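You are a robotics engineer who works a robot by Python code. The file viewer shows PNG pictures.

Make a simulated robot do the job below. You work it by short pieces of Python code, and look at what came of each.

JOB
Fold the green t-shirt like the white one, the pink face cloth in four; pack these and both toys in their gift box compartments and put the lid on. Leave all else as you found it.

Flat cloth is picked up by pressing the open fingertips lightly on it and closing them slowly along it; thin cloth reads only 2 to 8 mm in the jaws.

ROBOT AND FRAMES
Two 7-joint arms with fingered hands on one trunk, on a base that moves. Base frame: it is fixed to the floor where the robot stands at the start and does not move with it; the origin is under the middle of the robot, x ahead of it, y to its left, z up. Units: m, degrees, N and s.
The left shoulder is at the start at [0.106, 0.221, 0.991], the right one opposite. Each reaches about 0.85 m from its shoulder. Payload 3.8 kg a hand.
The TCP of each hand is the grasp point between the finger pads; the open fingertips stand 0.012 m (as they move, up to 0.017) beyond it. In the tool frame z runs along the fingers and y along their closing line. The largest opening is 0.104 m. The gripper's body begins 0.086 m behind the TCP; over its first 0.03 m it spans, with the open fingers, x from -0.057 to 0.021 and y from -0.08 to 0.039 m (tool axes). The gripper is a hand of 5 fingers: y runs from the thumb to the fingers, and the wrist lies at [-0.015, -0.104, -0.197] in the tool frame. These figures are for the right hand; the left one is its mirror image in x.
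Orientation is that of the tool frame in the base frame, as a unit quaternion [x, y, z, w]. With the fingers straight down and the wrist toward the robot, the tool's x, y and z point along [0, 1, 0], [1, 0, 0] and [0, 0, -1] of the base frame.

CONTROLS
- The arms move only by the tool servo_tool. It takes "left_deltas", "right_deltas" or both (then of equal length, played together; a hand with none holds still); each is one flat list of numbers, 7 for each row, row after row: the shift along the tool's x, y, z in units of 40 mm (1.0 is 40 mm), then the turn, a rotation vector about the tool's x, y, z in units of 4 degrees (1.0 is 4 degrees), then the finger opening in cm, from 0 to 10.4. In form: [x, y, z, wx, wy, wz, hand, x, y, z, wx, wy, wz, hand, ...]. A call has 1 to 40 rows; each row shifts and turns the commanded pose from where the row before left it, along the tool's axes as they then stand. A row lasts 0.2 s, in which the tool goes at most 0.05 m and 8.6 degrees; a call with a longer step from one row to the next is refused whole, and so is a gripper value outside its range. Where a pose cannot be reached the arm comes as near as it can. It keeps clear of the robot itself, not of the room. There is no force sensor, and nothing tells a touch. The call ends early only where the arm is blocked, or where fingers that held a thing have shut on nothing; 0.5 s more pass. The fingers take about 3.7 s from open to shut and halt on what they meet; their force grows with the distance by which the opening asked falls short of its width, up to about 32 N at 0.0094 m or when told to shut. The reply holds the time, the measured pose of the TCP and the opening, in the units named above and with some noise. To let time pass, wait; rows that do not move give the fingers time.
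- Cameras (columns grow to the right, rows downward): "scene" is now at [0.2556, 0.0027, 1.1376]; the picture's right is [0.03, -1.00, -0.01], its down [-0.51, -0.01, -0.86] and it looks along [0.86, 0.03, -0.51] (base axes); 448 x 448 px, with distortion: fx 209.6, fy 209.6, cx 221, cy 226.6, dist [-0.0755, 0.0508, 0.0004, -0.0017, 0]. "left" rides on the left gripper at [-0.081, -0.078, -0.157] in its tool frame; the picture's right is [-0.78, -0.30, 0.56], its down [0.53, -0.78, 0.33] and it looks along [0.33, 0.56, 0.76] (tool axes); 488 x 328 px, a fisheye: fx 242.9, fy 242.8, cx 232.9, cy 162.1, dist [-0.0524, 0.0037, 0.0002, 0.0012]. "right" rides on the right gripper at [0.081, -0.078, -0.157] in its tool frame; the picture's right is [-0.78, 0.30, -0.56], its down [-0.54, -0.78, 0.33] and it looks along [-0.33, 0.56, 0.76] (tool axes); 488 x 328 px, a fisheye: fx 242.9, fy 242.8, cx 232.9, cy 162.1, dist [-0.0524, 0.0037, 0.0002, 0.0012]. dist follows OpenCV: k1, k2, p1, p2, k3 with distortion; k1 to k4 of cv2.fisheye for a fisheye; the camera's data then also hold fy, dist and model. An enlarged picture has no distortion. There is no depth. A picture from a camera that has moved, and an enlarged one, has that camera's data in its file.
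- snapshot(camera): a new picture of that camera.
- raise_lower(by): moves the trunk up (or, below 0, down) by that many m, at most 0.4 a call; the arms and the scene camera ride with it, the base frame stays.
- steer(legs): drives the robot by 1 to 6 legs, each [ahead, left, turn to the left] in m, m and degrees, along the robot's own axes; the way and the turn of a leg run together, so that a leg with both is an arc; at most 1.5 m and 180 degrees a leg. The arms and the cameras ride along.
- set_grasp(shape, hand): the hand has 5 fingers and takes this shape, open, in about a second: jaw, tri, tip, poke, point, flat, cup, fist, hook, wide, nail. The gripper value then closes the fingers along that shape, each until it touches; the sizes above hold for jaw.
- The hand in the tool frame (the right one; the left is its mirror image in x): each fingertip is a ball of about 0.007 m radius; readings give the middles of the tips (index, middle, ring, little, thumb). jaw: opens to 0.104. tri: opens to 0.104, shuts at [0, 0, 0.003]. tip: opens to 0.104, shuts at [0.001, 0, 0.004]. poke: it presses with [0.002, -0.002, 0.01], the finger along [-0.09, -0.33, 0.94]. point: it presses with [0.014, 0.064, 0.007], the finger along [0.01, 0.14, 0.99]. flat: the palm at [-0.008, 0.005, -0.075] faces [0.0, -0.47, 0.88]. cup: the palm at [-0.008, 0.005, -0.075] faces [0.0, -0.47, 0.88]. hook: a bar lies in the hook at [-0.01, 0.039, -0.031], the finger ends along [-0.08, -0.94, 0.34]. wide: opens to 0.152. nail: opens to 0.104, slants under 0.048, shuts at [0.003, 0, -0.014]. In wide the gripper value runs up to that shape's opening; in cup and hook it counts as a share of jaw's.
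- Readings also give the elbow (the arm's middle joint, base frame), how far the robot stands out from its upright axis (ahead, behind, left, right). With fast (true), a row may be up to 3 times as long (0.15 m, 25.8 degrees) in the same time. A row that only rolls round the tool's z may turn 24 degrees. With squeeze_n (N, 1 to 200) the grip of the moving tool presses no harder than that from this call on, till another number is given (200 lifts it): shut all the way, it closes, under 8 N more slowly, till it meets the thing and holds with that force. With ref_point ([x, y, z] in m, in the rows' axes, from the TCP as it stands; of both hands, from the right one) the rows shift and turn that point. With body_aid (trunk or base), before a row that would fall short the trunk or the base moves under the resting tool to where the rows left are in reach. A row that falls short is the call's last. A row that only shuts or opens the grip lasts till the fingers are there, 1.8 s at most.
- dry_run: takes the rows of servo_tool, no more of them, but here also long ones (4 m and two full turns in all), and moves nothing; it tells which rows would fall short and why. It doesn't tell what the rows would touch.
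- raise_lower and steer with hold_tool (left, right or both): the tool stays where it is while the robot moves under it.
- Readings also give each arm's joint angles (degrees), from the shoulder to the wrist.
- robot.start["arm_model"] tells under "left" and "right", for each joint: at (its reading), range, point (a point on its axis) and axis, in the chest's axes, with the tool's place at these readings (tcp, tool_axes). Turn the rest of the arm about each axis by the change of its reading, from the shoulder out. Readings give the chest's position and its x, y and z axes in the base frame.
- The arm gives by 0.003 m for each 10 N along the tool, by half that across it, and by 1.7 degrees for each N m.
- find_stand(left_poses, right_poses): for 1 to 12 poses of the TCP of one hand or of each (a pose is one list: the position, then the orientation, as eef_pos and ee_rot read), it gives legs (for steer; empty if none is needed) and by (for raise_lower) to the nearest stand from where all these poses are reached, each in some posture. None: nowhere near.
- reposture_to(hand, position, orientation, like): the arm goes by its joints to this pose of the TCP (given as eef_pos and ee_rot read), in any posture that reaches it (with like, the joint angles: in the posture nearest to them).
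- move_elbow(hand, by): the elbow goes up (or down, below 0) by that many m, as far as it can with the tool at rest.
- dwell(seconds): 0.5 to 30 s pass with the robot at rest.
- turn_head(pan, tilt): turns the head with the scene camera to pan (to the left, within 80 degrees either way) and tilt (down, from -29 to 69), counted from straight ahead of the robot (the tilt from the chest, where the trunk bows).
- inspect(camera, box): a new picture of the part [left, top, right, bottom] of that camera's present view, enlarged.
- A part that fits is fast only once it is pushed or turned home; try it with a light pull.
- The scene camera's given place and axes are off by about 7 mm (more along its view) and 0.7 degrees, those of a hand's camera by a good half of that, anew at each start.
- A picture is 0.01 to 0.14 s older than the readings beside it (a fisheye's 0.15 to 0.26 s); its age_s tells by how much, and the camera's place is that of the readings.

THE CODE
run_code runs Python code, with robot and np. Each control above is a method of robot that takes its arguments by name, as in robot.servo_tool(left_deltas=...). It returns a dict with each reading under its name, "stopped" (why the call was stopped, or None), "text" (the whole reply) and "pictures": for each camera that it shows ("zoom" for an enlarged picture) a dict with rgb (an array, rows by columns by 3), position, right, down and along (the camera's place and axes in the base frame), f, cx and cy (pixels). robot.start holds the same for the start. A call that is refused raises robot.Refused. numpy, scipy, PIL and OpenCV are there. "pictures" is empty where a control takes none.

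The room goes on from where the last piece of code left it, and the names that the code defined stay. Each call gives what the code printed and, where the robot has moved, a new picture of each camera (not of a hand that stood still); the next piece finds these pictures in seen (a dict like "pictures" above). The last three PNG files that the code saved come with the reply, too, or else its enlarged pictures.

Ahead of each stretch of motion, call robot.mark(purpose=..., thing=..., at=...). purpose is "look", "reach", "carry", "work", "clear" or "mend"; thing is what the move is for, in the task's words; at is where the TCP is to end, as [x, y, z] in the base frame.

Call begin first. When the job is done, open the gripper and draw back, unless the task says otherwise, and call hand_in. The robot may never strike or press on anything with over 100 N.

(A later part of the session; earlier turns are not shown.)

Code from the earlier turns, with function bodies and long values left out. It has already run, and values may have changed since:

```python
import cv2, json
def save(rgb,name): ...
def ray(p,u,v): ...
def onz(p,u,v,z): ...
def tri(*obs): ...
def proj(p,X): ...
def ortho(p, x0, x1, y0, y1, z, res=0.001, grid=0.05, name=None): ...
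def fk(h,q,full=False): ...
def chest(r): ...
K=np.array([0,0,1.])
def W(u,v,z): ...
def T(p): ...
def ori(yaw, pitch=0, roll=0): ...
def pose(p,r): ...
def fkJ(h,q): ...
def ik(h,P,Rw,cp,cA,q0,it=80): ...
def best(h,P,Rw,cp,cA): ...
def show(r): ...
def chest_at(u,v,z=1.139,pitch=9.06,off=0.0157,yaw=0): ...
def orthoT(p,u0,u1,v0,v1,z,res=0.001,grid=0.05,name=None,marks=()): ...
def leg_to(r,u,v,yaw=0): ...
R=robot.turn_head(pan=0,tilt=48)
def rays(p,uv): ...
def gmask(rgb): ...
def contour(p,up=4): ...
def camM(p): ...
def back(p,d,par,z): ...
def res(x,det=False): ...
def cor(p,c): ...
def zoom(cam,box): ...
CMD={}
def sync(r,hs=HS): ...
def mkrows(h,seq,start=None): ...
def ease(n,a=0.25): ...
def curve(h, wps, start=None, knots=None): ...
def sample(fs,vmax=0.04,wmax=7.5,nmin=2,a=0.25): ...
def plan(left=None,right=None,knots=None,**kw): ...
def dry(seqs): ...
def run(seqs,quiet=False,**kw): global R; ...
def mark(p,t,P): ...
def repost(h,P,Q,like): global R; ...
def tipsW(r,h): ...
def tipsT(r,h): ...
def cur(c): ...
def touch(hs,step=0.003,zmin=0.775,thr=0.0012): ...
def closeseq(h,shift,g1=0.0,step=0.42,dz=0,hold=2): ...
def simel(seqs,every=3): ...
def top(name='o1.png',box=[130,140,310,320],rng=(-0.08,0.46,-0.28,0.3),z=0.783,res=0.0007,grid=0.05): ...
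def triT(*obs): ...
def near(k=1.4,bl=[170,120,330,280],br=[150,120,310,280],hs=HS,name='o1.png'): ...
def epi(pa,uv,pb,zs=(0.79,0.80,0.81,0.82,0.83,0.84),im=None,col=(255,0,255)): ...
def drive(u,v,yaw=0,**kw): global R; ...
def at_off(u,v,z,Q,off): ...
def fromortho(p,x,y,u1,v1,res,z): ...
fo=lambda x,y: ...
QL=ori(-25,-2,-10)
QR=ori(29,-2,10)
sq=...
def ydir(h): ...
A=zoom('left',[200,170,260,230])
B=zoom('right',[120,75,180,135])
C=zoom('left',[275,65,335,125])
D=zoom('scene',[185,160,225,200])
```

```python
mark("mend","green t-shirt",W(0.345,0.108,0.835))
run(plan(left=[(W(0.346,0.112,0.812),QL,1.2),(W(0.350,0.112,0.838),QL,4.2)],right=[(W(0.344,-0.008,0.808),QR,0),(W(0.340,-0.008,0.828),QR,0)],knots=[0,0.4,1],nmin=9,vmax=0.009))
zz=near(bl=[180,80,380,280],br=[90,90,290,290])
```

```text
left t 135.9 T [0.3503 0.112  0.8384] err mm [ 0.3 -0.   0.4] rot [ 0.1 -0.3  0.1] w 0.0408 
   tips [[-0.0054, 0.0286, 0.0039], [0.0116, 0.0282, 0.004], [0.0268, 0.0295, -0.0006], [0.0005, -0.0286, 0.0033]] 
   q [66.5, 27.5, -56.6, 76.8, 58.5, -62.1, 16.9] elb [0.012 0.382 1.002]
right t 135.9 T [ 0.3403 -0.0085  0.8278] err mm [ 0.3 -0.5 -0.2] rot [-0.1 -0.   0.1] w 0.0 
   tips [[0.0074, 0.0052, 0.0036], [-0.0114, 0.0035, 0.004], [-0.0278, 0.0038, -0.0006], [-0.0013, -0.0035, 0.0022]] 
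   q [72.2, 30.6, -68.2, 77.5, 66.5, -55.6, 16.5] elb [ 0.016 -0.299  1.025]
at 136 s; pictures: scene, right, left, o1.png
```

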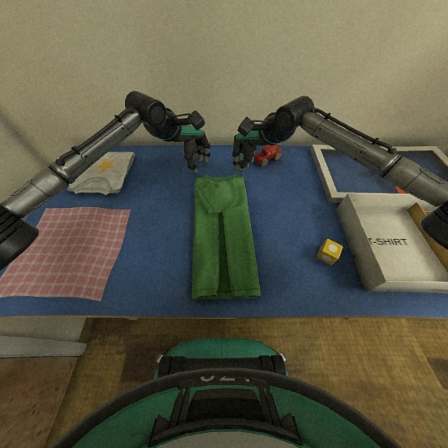

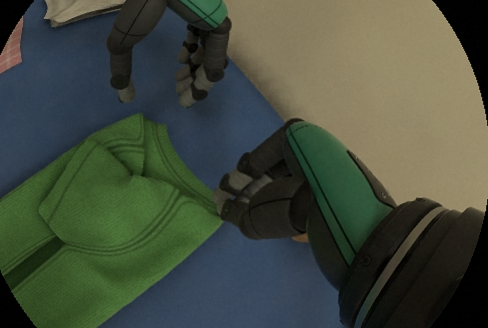

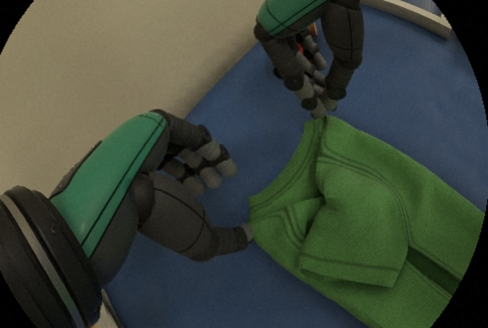

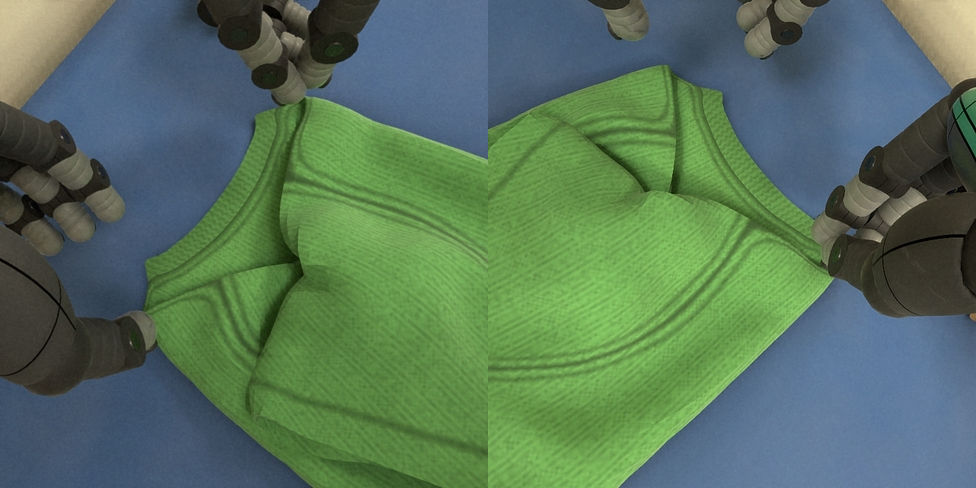

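```python
print(T(onz(zz['left'],145,261,0.782)),T(onz(zz['left'],256,114,0.782)),T(onz(zz['right'],722-488,92,0.782)))
QL=ori(-26,0,-7);QR=ori(30,0,7)
pl=W(0.340,0.1055,0);pr=W(0.345,-0.004,0)
sq=plan(left=[(pl+K*0.812,QL,4.1),(pl+K*0.7875,QL,4.1)],right=[(pr+K*0.812,QR,4.1),(pr+K*0.7865,QR,4.1)],knots=[0,0.6,1],vmax=0.008,nmin=13)
dry(sq);run(sq)
zz=near(bl=[170,130,300,260],br=[160,130,290,260]);print(tipsT(R,'left'),tipsT(R,'right'))
```

```text
[0.3675 0.1016 0.782 ] [0.373  0.0007 0.782 ] [0.3653 0.098  0.782 ]
dry 13 every row is in reach
left fingertips at the last pose, as now bent (base frame): [[0.941, -0.01, 0.785], [0.947, 0.006, 0.783], [0.953, 0.021, 0.785], [0.959, 0.037, 0.795], [0.889, 0.013, 0.785]]
right fingertips at the last pose, as now bent (base frame): [[0.936, -0.095, 0.784], [0.945, -0.11, 0.782], [0.956, -0.123, 0.784], [0.967, -0.135, 0.794], [0.934, -0.106, 0.785]]
left t 138.8 T [0.3404 0.1058 0.7922] err mm [0.4 0.3 4.7] rot [-0.   0.2 -0.1] w 0.0422 
   tips [[-0.0054, 0.0286, 0.0039], [0.0116, 0.0282, 0.004], [0.0268, 0.0295, -0.0006], [0.0005, -0.0286, 0.0033]] 
   q [61.8, 27.5, -59.0, 78.3, 51.8, -56.2, 18.2] elb [-0.001  0.382  0.983]
right t 138.8 T [ 0.3443 -0.0043  0.7891] err mm [-0.7 -0.3  2.6] rot [-0.1  0.3 -0.1] w 0.0413 
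   tips [[0.0059, 0.0265, 0.0041], [-0.0114, 0.0272, 0.0044], [-0.0283, 0.0282, 0.0002], [0.0002, -0.0275, 0.0033]] 
   q [69.1, 28.8, -69.7, 74.7, 62.1, -50.0, 14.8] elb [ 0.013 -0.289  1.009]
[[0.3636 0.0881 0.789 ]
 [0.3706 0.1035 0.7869]
 [0.3786 0.117  0.7896]
 [0.3869 0.1319 0.7995]
 [0.3147 0.1184 0.7889]] [[ 0.364   0.0145  0.7858]
 [ 0.3732  0.0001  0.7833]
 [ 0.3827 -0.0144  0.7853]
 [ 0.3928 -0.027   0.7963]
 [ 0.3202 -0.0175  0.7858]]
at 139 s; pictures: scene, right, left, o1.png
```

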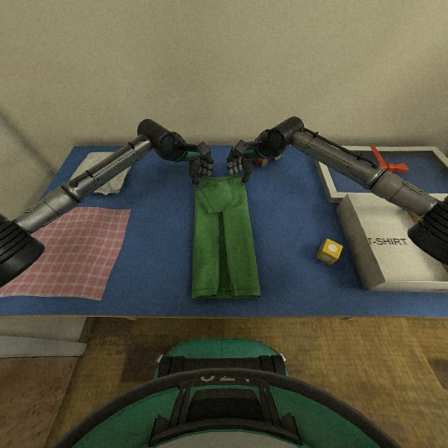

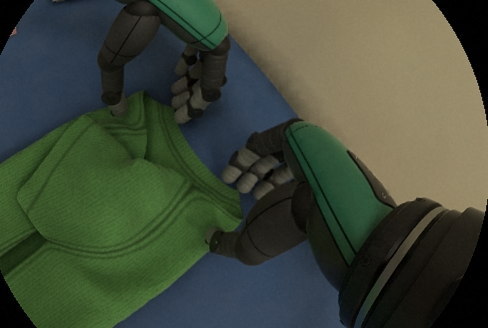

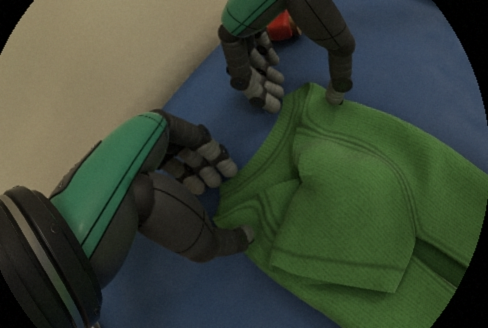

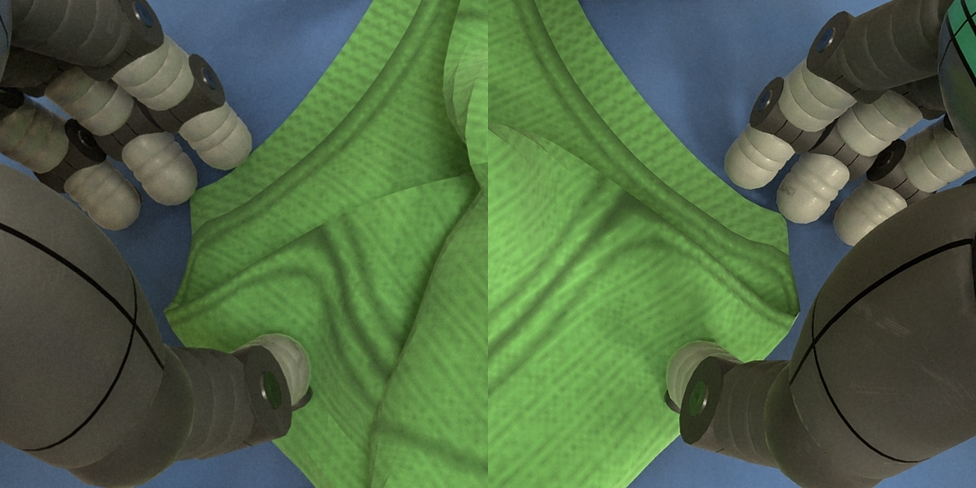

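```python
QL=ori(-26,-2,-7)
run(plan(left=[(pl+K*0.7885,QL,4.1)],nmin=1),quiet=True)
run({'left':closeseq('left',-ydir('left')*0.012,step=0.4,dz=-0.001),'right':closeseq('right',-ydir('right')*0.012,step=0.4)})
if not R['stopped']: run(plan(left=[(W(0.328,0.111,0.826),QL,0)],right=[(W(0.333,-0.010,0.826),QR,0)],vmax=0.008))
zz=near(bl=[150,110,350,310],br=[110,110,310,310])
```

```text
left t 142.5 T [0.3294 0.1098 0.7909] err mm [ 0.2 -1.   3.4] rot [-0.5  0.   0.2] w 0.0048 
   tips [[-0.0064, 0.0124, 0.0049], [0.012, 0.0108, 0.0031], [0.0264, 0.0063, 0.0003], [-0.0012, -0.0011, -0.001]] 
   q [61.2, 28.9, -58.9, 80.7, 52.2, -58.0, 19.0] elb [-0.005  0.388  0.982]
right t 142.5 T [ 0.3341 -0.0105  0.7874] err mm [-0.5 -0.5  0.9] rot [-0.1  0.3  0.1] w 0.0046 
   tips [[0.0113, 0.0143, 0.0058], [-0.0105, 0.0047, 0.0015], [-0.0276, 0.0061, 0.0013], [0.0047, 0.0045, -0.0035]] 
   q [68.0, 31.2, -69.6, 78.3, 61.3, -50.1, 16.3] elb [ 0.006 -0.301  1.007]
left t 144.2 T [0.3281 0.1113 0.8267] err mm [0.1 0.3 0.7] rot [-0.2 -0.   0.1] w 0.0016 
   tips [[-0.0077, 0.0127, 0.0052], [0.0106, 0.0077, 0.0043], [0.0269, 0.002, -0.0005], [-0.0024, -0.0014, 0.0005]] 
   q [64.2, 30.4, -58.5, 84.0, 54.1, -62.0, 20.7] elb [0.    0.395 0.996]
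right t 144.2 T [ 0.3327 -0.0099  0.8269] err mm [-0.3  0.1  0.9] rot [ 0.   0.3 -0.1] w 0.0016 
   tips [[0.0072, 0.016, 0.0056], [-0.0121, 0.0044, 0.0018], [-0.0279, 0.0028, 0.001], [0.0022, 0.0054, -0.0022]] 
   q [71.7, 33.0, -69.6, 82.3, 63.1, -53.9, 18.5] elb [ 0.01  -0.309  1.025]
at 144 s; pictures: scene, right, left, o1.png
```

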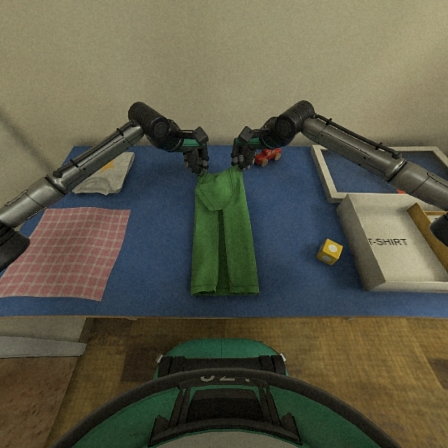

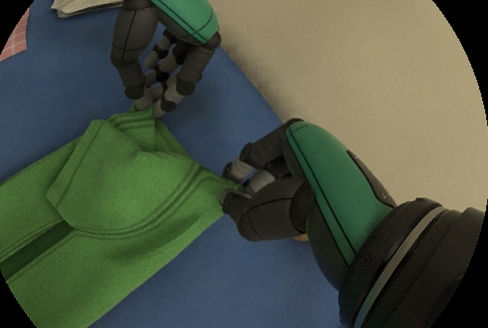

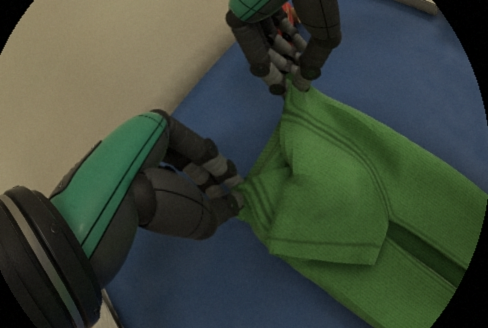

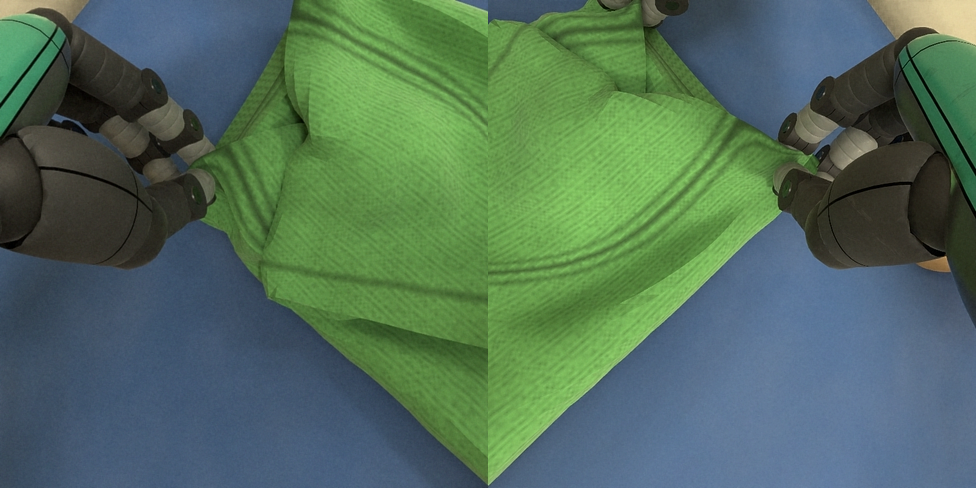

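```python
sq=plan(left=[(W(0.310,0.111,0.875),ori(-27,5,-7),0),(W(0.262,0.110,0.920),ori(-28,12,-7),0)],right=[(W(0.315,-0.011,0.875),ori(31,6,7),0),(W(0.267,-0.014,0.920),ori(32,12,7),0)],knots=[0,0.45,1],vmax=0.014)
simel(sq);run(sq)
top('o1.png',box=[150,140,330,320]);zz=near(bl=[160,0,488,328],br=[0,0,328,328],name='o2.png')
```

```text
left elbow min z 0.997 end [-0.044  0.461  1.006] margin 30 err 0.1 q [ 59.  45. -52. 114.  49. -60.  32.]
right elbow min z 1.025 end [-0.036 -0.378  1.044] margin 32 err 0.1 q [ 70.  50. -64. 112.  57. -52.  31.]
left t 147.5 T [0.262  0.1099 0.9203] err mm [ 0.  -0.1  0.3] rot [ 0.1  0.1 -0.1] w 0.0016 
   tips [[-0.0077, 0.0127, 0.0052], [0.0106, 0.0077, 0.0043], [0.0269, 0.002, -0.0005], [-0.0024, -0.0014, 0.0005]] 
   q [58.4, 44.9, -51.4, 114.3, 48.9, -61.1, 32.1] elb [-0.044  0.459  1.003]
right t 147.5 T [ 0.2668 -0.0144  0.9202] err mm [-0.2 -0.4  0.2] rot [0.3 0.  0. ] w 0.0016 
   tips [[0.0072, 0.016, 0.0056], [-0.0121, 0.0044, 0.0018], [-0.0279, 0.0028, 0.001], [0.0019, 0.0052, -0.0031]] 
   q [68.9, 49.2, -62.9, 111.4, 57.6, -53.1, 29.9] elb [-0.036 -0.377  1.041]
at 148 s; pictures: scene, right, left, o1.png, o2.png
```

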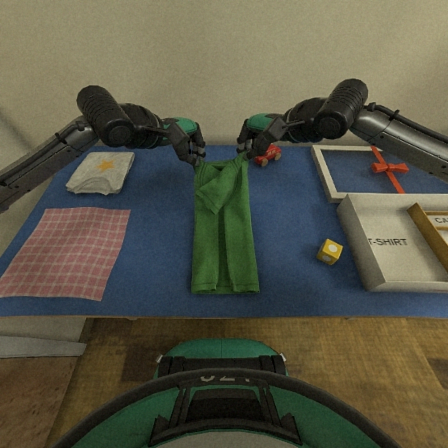

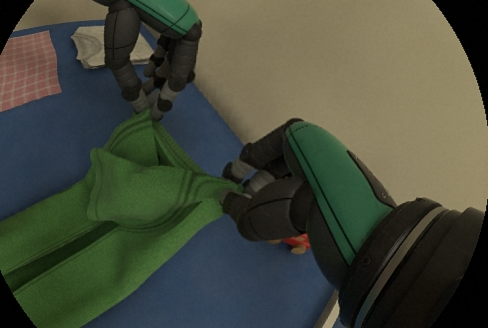

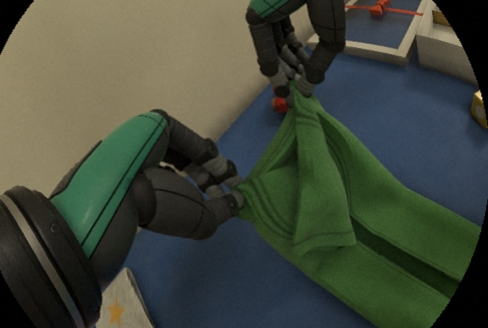

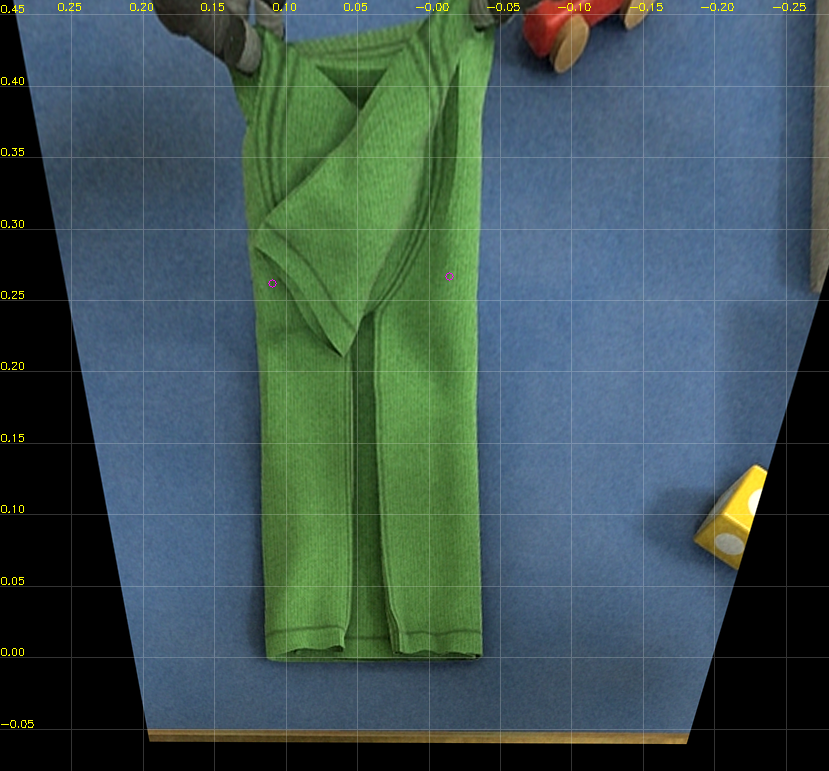

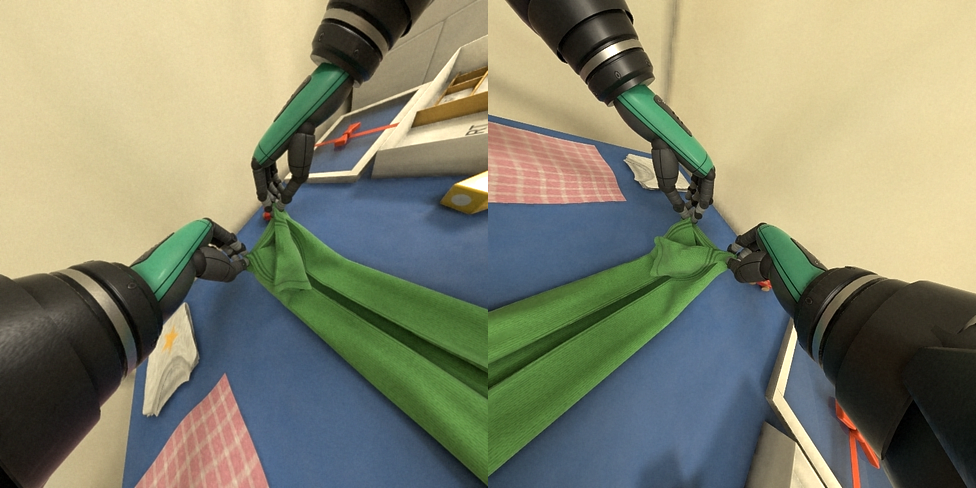

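```python
mark("work","green t-shirt",W(0.035,0.10,0.815))
drive(-0.275-0.14,0.043,yaw=-0.2)
print(T(R['left_eef_pos']),T(R['right_eef_pos']))
top('o1.png',box=[150,110,330,290]);zz=near(bl=[160,0,488,328],br=[0,0,328,328],name='o2.png')
```

```text
drive None [-0.4179  0.0447  0.    ] -0.1 chest [-0.4053  0.0436  1.1405]
[0.1224 0.1053 0.9214] [ 0.1272 -0.0192  0.921 ]
at 150 s; pictures: scene, right, left, o1.png, o2.png
```

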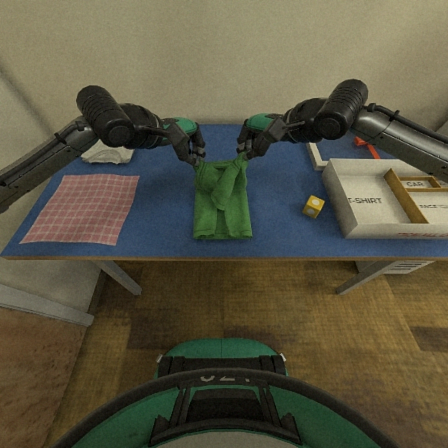

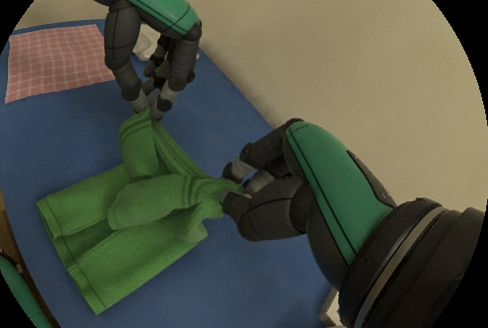

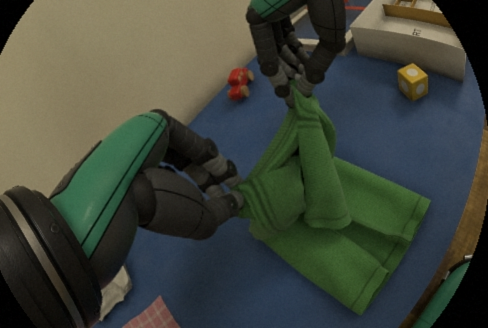

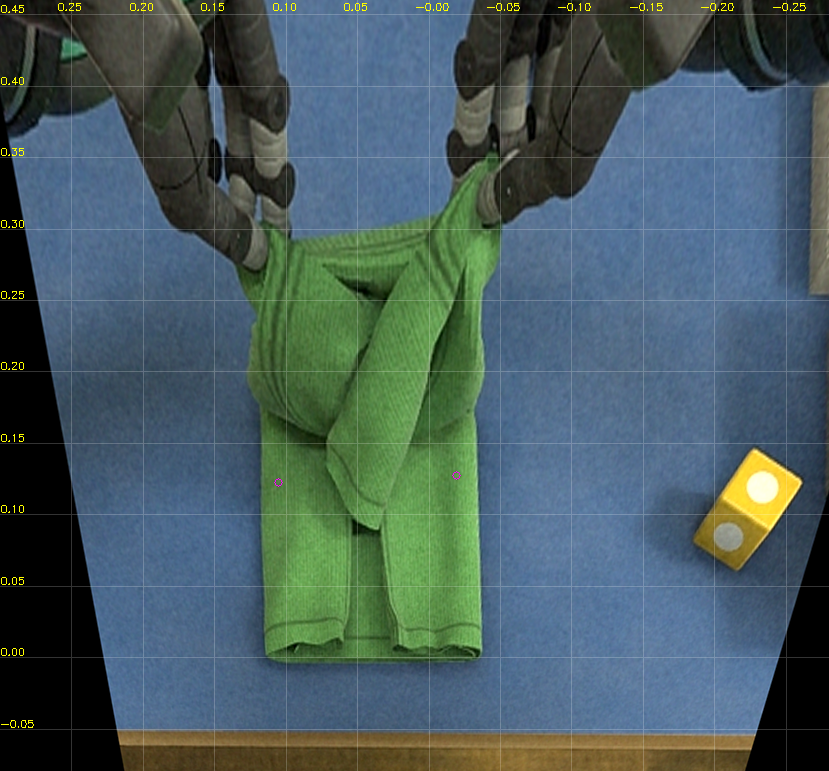

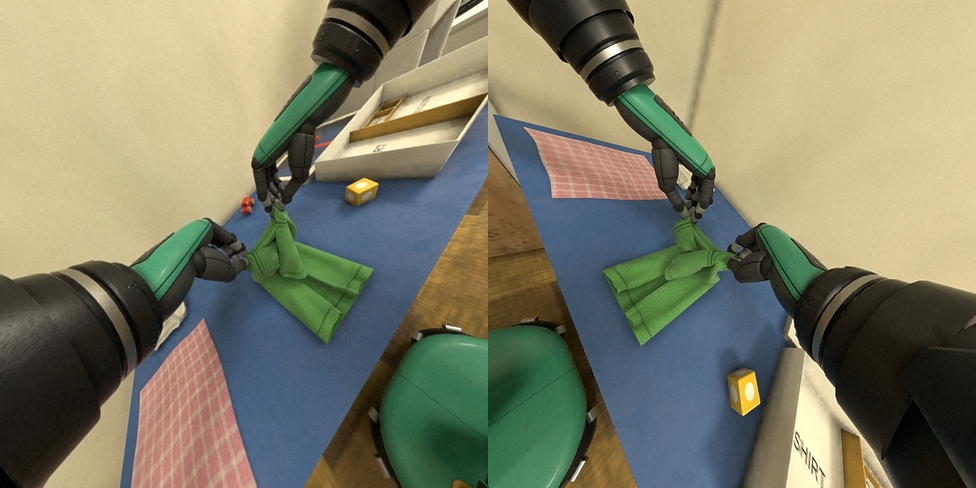

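```python
sq=plan(left=[(W(0.090,0.104,0.882),ori(-28,22,-7),0),(W(0.050,0.103,0.836),ori(-28,32,-7),0)],right=[(W(0.091,-0.021,0.882),ori(32,22,7),0),(W(0.046,-0.023,0.836),ori(32,32,7),0)],knots=[0,0.48,1],vmax=0.012)
simel(sq);dry(sq);run(sq)
top('o1.png',box=[150,130,310,290],rng=(-0.08,0.3,-0.15,0.22),res=0.0005,z=0.79);zz=near(bl=[160,60,428,328],br=[60,60,328,328],name='o2.png')
```

```text
left elbow min z 0.954 end [-0.303  0.487  0.954] margin 16 err 0.0 q [ 22.  54. -45. 128.   3. -31.  52.]
right elbow min z 0.987 end [-0.29  -0.42   0.987] margin 17 err 0.1 q [ 30.  60. -54. 127.   4. -25.  58.]
dry 14 every row is in reach
left fingertips at the last pose, as now bent (base frame): [[0.64, -0.048, 0.838], [0.643, -0.03, 0.835], [0.643, -0.012, 0.834], [0.646, 0.005, 0.843], [0.63, -0.038, 0.834]]
right fingertips at the last pose, as now bent (base frame): [[0.651, -0.146, 0.84], [0.655, -0.168, 0.835], [0.665, -0.18, 0.834], [0.671, -0.195, 0.845], [0.644, -0.159, 0.842]]
left t 153.4 T [0.051  0.1026 0.8347] err mm [ 1.  -0.4 -1.3] rot [ 0.  -0.2 -0.1] w 0.0018 
   tips [[-0.0077, 0.0127, 0.0052], [0.0106, 0.0077, 0.0043], [0.0269, 0.002, -0.0005], [-0.0024, -0.0014, 0.0005]] 
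   q [21.0, 53.2, -44.6, 127.8, 3.8, -31.3, 51.2] elb [-0.302  0.486  0.951]
right t 153.4 T [ 0.0472 -0.0231  0.8362] err mm [ 1.2 -0.1  0.2] rot [ 0.   0.1 -0.2] w 0.0018 
   tips [[0.0072, 0.016, 0.0056], [-0.0111, 0.0045, 0.0017], [-0.0281, 0.0029, -0.0003], [0.0031, 0.0044, -0.003]] 
   q [29.1, 60.3, -52.4, 127.2, 4.8, -25.0, 56.2] elb [-0.291 -0.419  0.986]
at 153 s; pictures: scene, right, left, o1.png, o2.png
```

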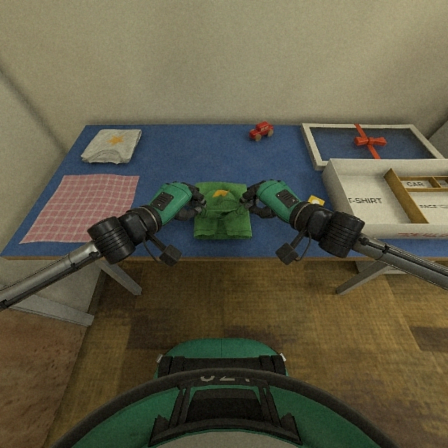

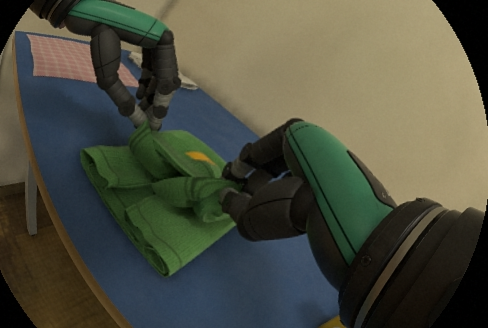

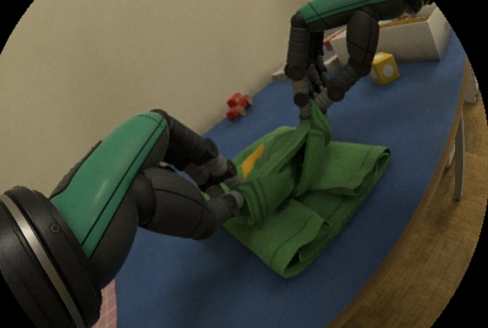

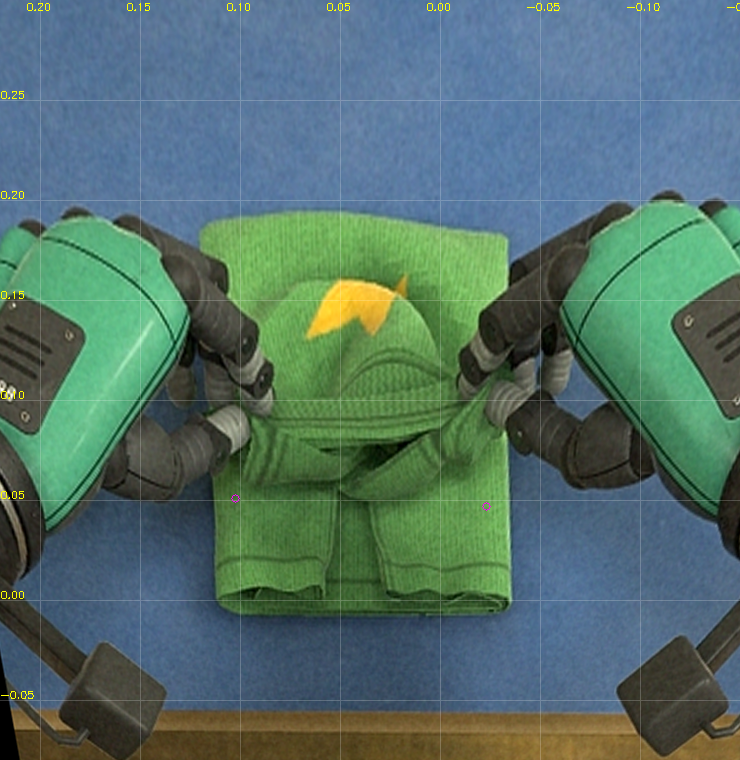

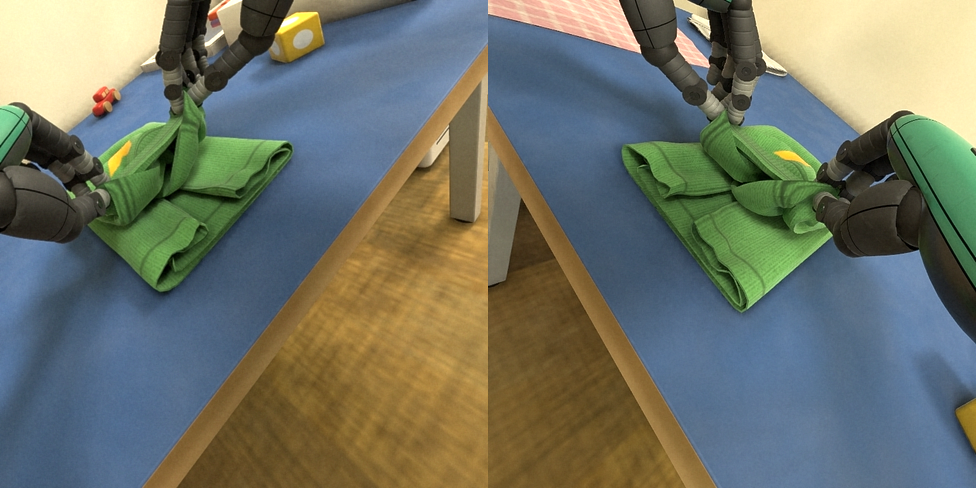

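```python
sq=plan(left=[(W(0.022,0.103,0.808),ori(-28,36,-7),0)],right=[(W(0.016,-0.025,0.808),ori(32,36,7),0)],vmax=0.008)
simel(sq);run(sq,quiet=True)
sq=plan(left=[(W(0.022,0.103,0.814),ori(-28,36,-7),2.6)],right=[(W(0.016,-0.025,0.814),ori(32,36,7),2.6)],nmin=6,a=0.02)
run(sq)
top('o1.png',box=[150,130,310,290],rng=(-0.08,0.3,-0.15,0.22),res=0.0005,z=0.79);zz=near(bl=[170,80,370,280],br=[110,80,310,280],name='o2.png')
```

```text
left elbow min z 0.933 end [-0.351  0.478  0.933] margin 16 err 0.1 q [  6.  50. -38. 128. -12. -24.  56.]
right elbow min z 0.961 end [-0.339 -0.413  0.961] margin 16 err 0.1 q [ 10.  57. -42. 128. -14. -19.  63.]
left t 156.9 T [0.0232 0.1029 0.8127] err mm [ 1.2 -0.1 -1.3] rot [ 0.1  0.3 -0.3] w 0.0246 
   tips [[-0.0066, 0.0207, 0.0042], [0.0113, 0.02, 0.004], [0.0265, 0.0204, -0.0003], [-0.0001, -0.0211, 0.003]] 
   q [7.2, 51.0, -39.1, 128.7, -12.4, -25.2, 56.9] elb [-0.347  0.48   0.936]
right t 156.9 T [ 0.0173 -0.0251  0.8139] err mm [ 1.3 -0.1 -0.1] rot [ 0.2  0.3 -0.1] w 0.0238 
   tips [[0.006, 0.0205, 0.004], [-0.0103, 0.0207, 0.004], [-0.028, 0.0198, 0.0002], [-0.0008, -0.0206, 0.0029]] 
   q [12.6, 59.0, -43.9, 128.4, -13.7, -19.4, 64.9] elb [-0.332 -0.417  0.968]
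at 157 s; pictures: scene, right, left, o1.png, o2.png
```

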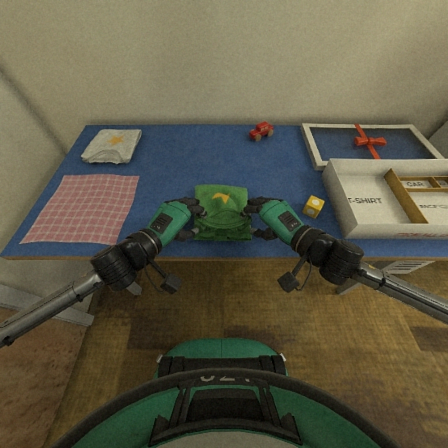

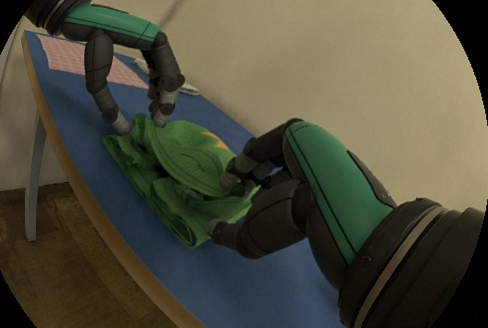

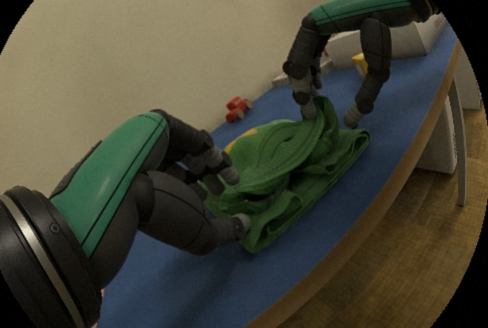

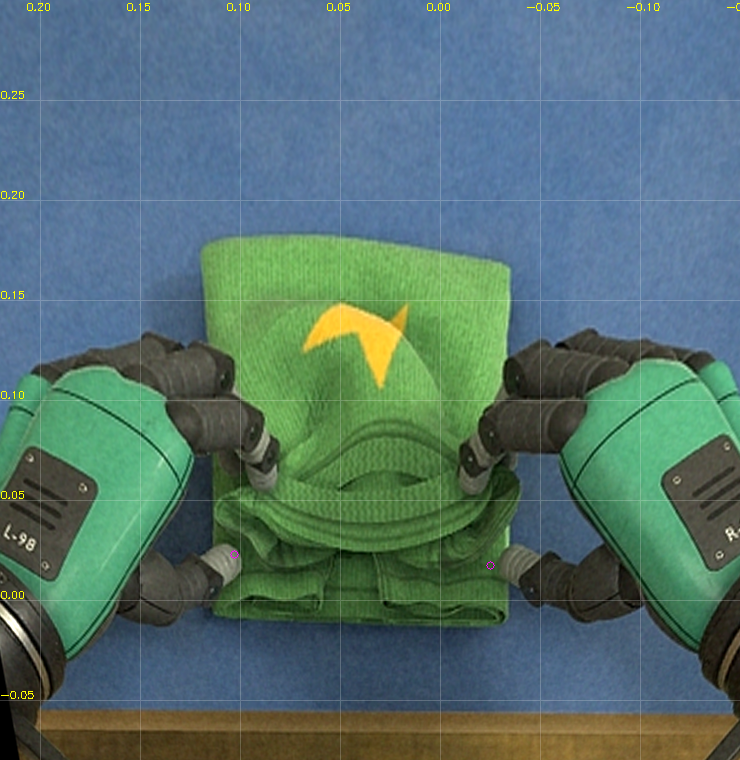

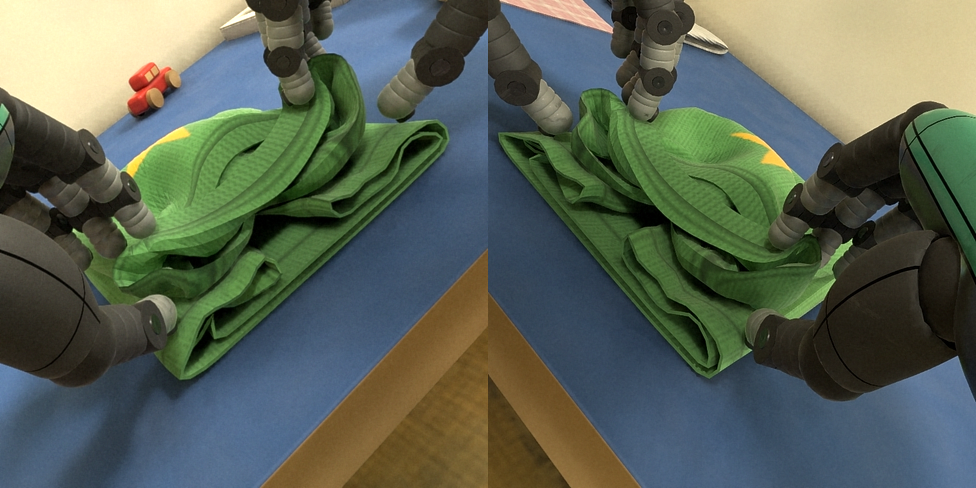

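```python
offL=np.array([0.002,0.0205,0.004]);offR=np.array([-0.002,0.0205,0.004])
fl=T(CMD['left'][0]+CMD['left'][1].apply(offL));fr=T(CMD['right'][0]+CMD['right'][1].apply(offR));print(fl,fr,tipsT(R,'left'),tipsT(R,'right'))
mark("work","green t-shirt",W(-0.02,0.10,0.82))
Q1=ori(-28,14,-3);Q2=ori(32,14,3)
sq=plan(left=[(at_off(fl[0]-0.024,fl[1],fl[2]-0.004,Q1,offL),Q1,2.6)],right=[(at_off(fr[0]-0.024,fr[1],fr[2]-0.004,Q2,offR),Q2,2.6)],vmax=0.005,wmax=4)
simel(sq);dry(sq);run(sq)
top('o1.png',box=[150,130,310,290],rng=(-0.08,0.3,-0.15,0.22),res=0.0005,z=0.79);zz=near(bl=[170,80,370,280],br=[110,80,310,280],name='o2.png')
```

```text
[0.0395 0.0954 0.8226] [ 0.033  -0.0162  0.8226] [[0.0365 0.088  0.8221]
 [0.0453 0.1035 0.8201]
 [0.0516 0.1178 0.8223]
 [0.0563 0.1358 0.8311]
 [0.0094 0.1097 0.7979]] [[ 0.0296 -0.0098  0.8233]
 [ 0.0393 -0.0228  0.8217]
 [ 0.0475 -0.0389  0.8225]
 [ 0.0511 -0.0545  0.8321]
 [ 0.0049 -0.0334  0.7994]]
left elbow min z 0.939 end [-0.283  0.483  0.955] margin 9 err 0.2 q [ 28.  53. -51. 135.  16. -57.  45.]
right elbow min z 0.97 end [-0.273 -0.419  0.995] margin 8 err 0.1 q [ 37.  60. -59. 136.  20. -49.  48.]
dry 8 every row is in reach
left fingertips at the last pose, as now bent (base frame): [[0.594, -0.056, 0.818], [0.601, -0.04, 0.818], [0.606, -0.025, 0.821], [0.611, -0.009, 0.832], [0.559, -0.036, 0.809]]
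right fingertips at the last pose, as now bent (base frame): [[0.6, -0.154, 0.819], [0.611, -0.167, 0.818], [0.622, -0.181, 0.821], [0.63, -0.193, 0.833], [0.573, -0.185, 0.81]]
left t 158.9 T [-0.0026  0.103   0.817 ] err mm [ 1.2 -0.6 -0.7] rot [-0.2  0.1 -0.1] w 0.025 
   tips [[-0.0066, 0.0207, 0.0042], [0.0113, 0.02, 0.004], [0.0265, 0.0204, -0.0003], [-0.0001, -0.0211, 0.003]] 
   q [27.1, 52.0, -50.0, 135.0, 15.8, -56.7, 44.3] elb [-0.284  0.481  0.953]
right t 158.9 T [-0.0086 -0.0259  0.8176] err mm [ 1.1 -0.2 -0.1] rot [ 0.1 -0.1 -0.1] w 0.0238 
   tips [[0.006, 0.0205, 0.004], [-0.0103, 0.0207, 0.004], [-0.028, 0.0198, 0.0002], [-0.0008, -0.0206, 0.0029]] 
   q [36.5, 60.0, -58.7, 135.6, 20.6, -49.7, 46.8] elb [-0.274 -0.417  0.993]
at 159 s; pictures: scene, right, left, o1.png, o2.png
```

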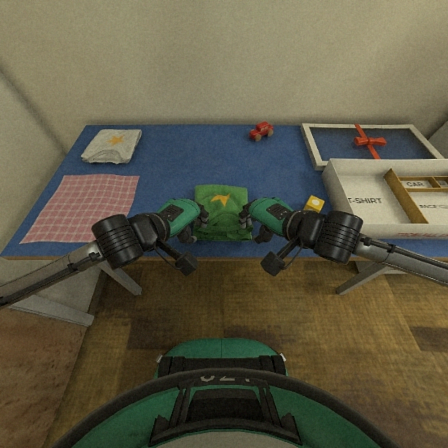

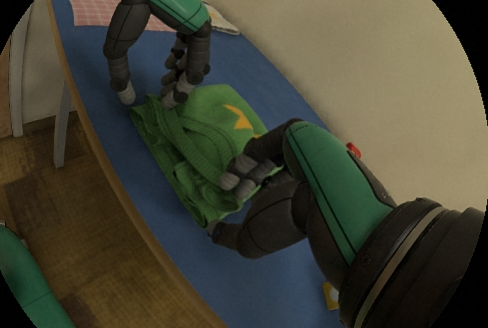

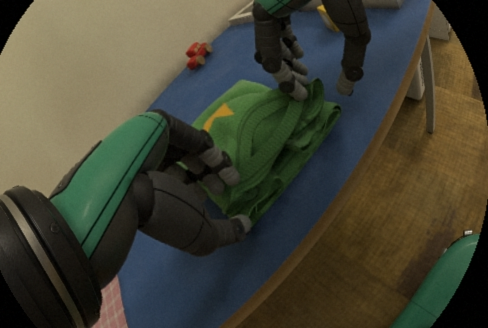

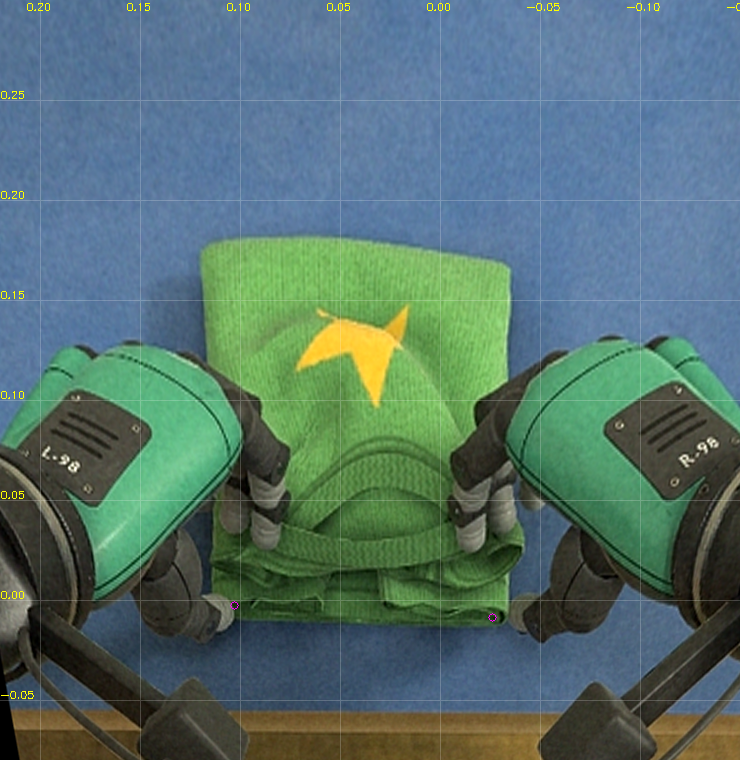

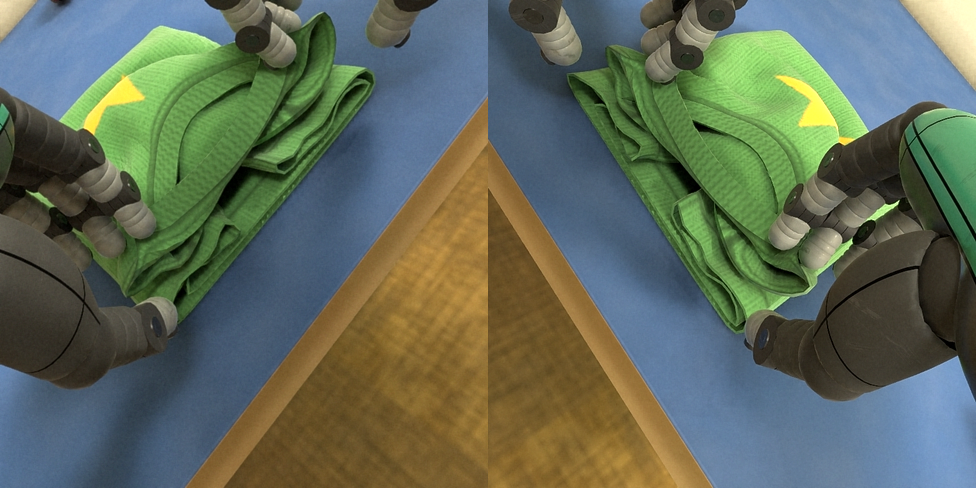

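```python
Q1=ori(-28,4,-3);Q2=ori(32,4,3)
sq=plan(left=[(at_off(fl[0]-0.047,fl[1],fl[2]-0.009,Q1,offL),Q1,2.6)],right=[(at_off(fr[0]-0.045,fr[1],fr[2]-0.009,Q2,offR),Q2,2.6)],vmax=0.005,wmax=4)
simel(sq);dry(sq);run(sq)
top('o1.png',box=[150,130,310,290],rng=(-0.08,0.3,-0.15,0.22),res=0.0005,z=0.79);zz=near(bl=[170,80,370,280],br=[110,80,310,280],name='o2.png')
```

```text
left elbow min z 0.951 end [-0.265  0.471  0.951] margin 8 err 0.1 q [ 32.  49. -51. 136.  25. -69.  42.]
right elbow min z 0.99 end [-0.255 -0.408  0.99 ] margin 8 err 0.1 q [ 41.  57. -60. 136.  31. -62.  43.]
dry 6 every row is in reach
left fingertips at the last pose, as now bent (base frame): [[0.572, -0.059, 0.814], [0.578, -0.043, 0.813], [0.584, -0.028, 0.816], [0.59, -0.013, 0.827], [0.535, -0.039, 0.811]]
right fingertips at the last pose, as now bent (base frame): [[0.58, -0.157, 0.814], [0.59, -0.17, 0.813], [0.601, -0.184, 0.816], [0.612, -0.194, 0.828], [0.552, -0.188, 0.812]]
left t 160.4 T [-0.0248  0.1028  0.816 ] err mm [ 1.8 -0.7 -0.3] rot [-0.1 -0.1 -0.2] w 0.025 
   tips [[-0.0066, 0.0207, 0.0042], [0.0113, 0.02, 0.004], [0.0265, 0.0204, -0.0003], [-0.0001, -0.0211, 0.003]] 
   q [33.0, 49.6, -52.3, 135.6, 25.4, -68.9, 42.7] elb [-0.263  0.472  0.954]
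right t 160.4 T [-0.0292 -0.0259  0.8159] err mm [ 1.4 -0.2 -0.4] rot [ 0.2 -0.2  0.1] w 0.0238 
   tips [[0.006, 0.0205, 0.004], [-0.0103, 0.0207, 0.004], [-0.028, 0.0198, 0.0002], [-0.0008, -0.0206, 0.0029]] 
   q [42.7, 57.0, -61.2, 136.0, 31.0, -61.8, 43.9] elb [-0.252 -0.408  0.993]
at 160 s; pictures: scene, right, left, o1.png, o2.png
```

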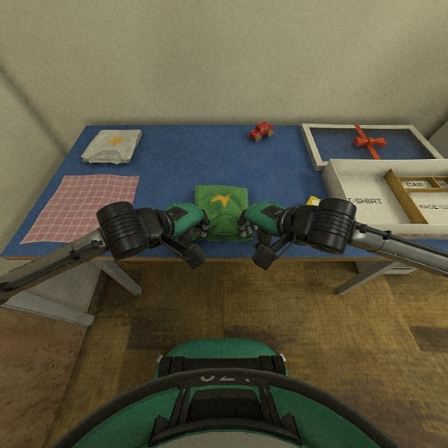

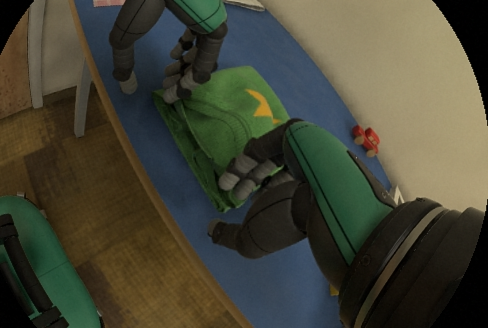

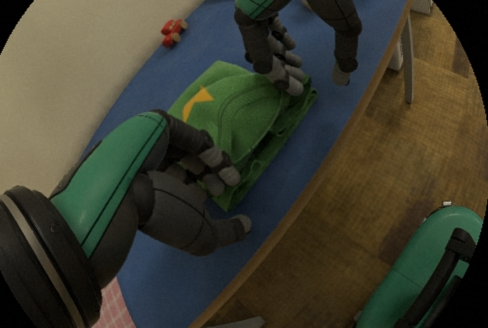

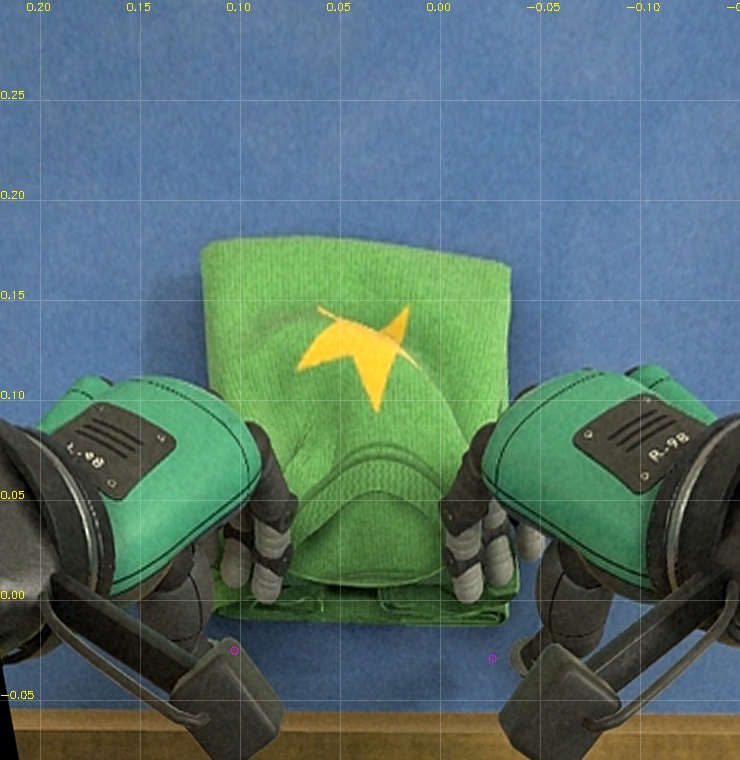

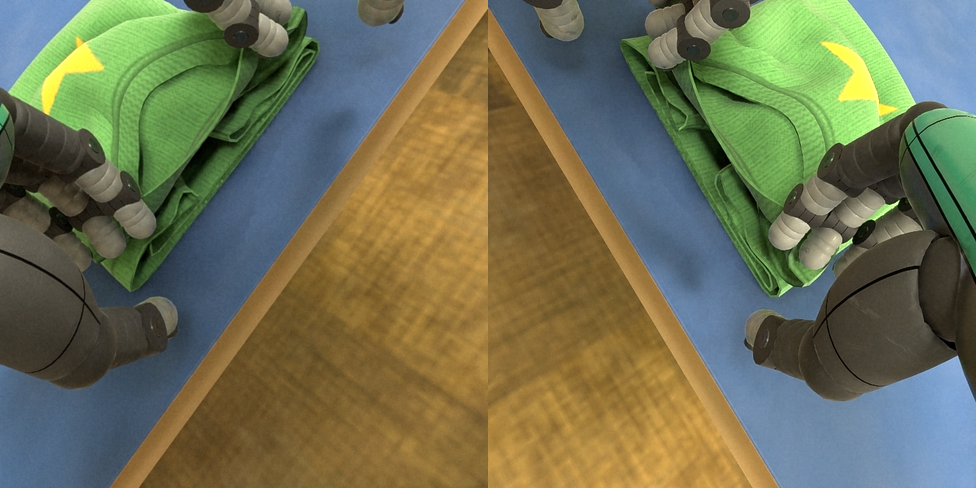

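```python
Q1=ori(-28,4,-3);Q2=ori(32,4,3)
run(plan(left=[(at_off(fl[0]-0.053,fl[1],0.799,Q1,offL),Q1,2.6)],right=[(at_off(fr[0]-0.049,fr[1],0.799,Q2,offR),Q2,2.6)],vmax=0.006),quiet=True)
mark("clear","green t-shirt",W(0.0,0.14,0.89))
Q1=ori(-28,0,-3);Q2=ori(32,0,3)
sq=plan(left=[(W(-0.031,0.104,0.835),Q1,2.6),(W(0.0,0.15,0.895),ori(-32,0,0),2.6)],right=[(W(-0.034,-0.027,0.835),Q2,2.6),(W(0.0,-0.06,0.895),ori(36,0,0),2.6)],knots=[0,0.4,1],vmax=0.02)
simel(sq);run(sq)
top('o1.png',box=[150,130,310,290],rng=(-0.08,0.3,-0.15,0.22),res=0.0005,z=0.80);zz=near(bl=[220,90,420,290],br=[80,90,280,290],name='o2.png')
```

```text
left elbow min z 0.952 end [-0.239  0.49   0.995] margin 7 err 0.0 q [ 44.  54. -42. 136.  49. -78.  32.]
right elbow min z 0.989 end [-0.232 -0.417  1.03 ] margin 7 err 0.0 q [ 55.  59. -53. 135.  54. -70.  31.]
left t 164.3 T [0.0013 0.1498 0.8943] err mm [ 1.3 -0.2 -0.7] rot [ 0.2 -0.3 -0.2] w 0.025 
   tips [[-0.0066, 0.0207, 0.0042], [0.0113, 0.02, 0.004], [0.0265, 0.0204, -0.0003], [-0.0001, -0.0211, 0.003]] 
   q [43.5, 53.7, -41.6, 135.3, 48.9, -78.0, 31.4] elb [-0.239  0.489  0.992]
right t 164.3 T [ 0.0015 -0.0603  0.8944] err mm [ 1.5 -0.3 -0.6] rot [-0.   0.3  0.2] w 0.0238 
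   tips [[0.006, 0.0205, 0.004], [-0.0103, 0.0207, 0.004], [-0.028, 0.0198, 0.0002], [-0.0008, -0.0206, 0.0029]] 
   q [54.0, 59.2, -52.3, 134.4, 54.2, -70.5, 31.2] elb [-0.232 -0.416  1.028]
at 164 s; pictures: scene, right, left, o1.png, o2.png
```

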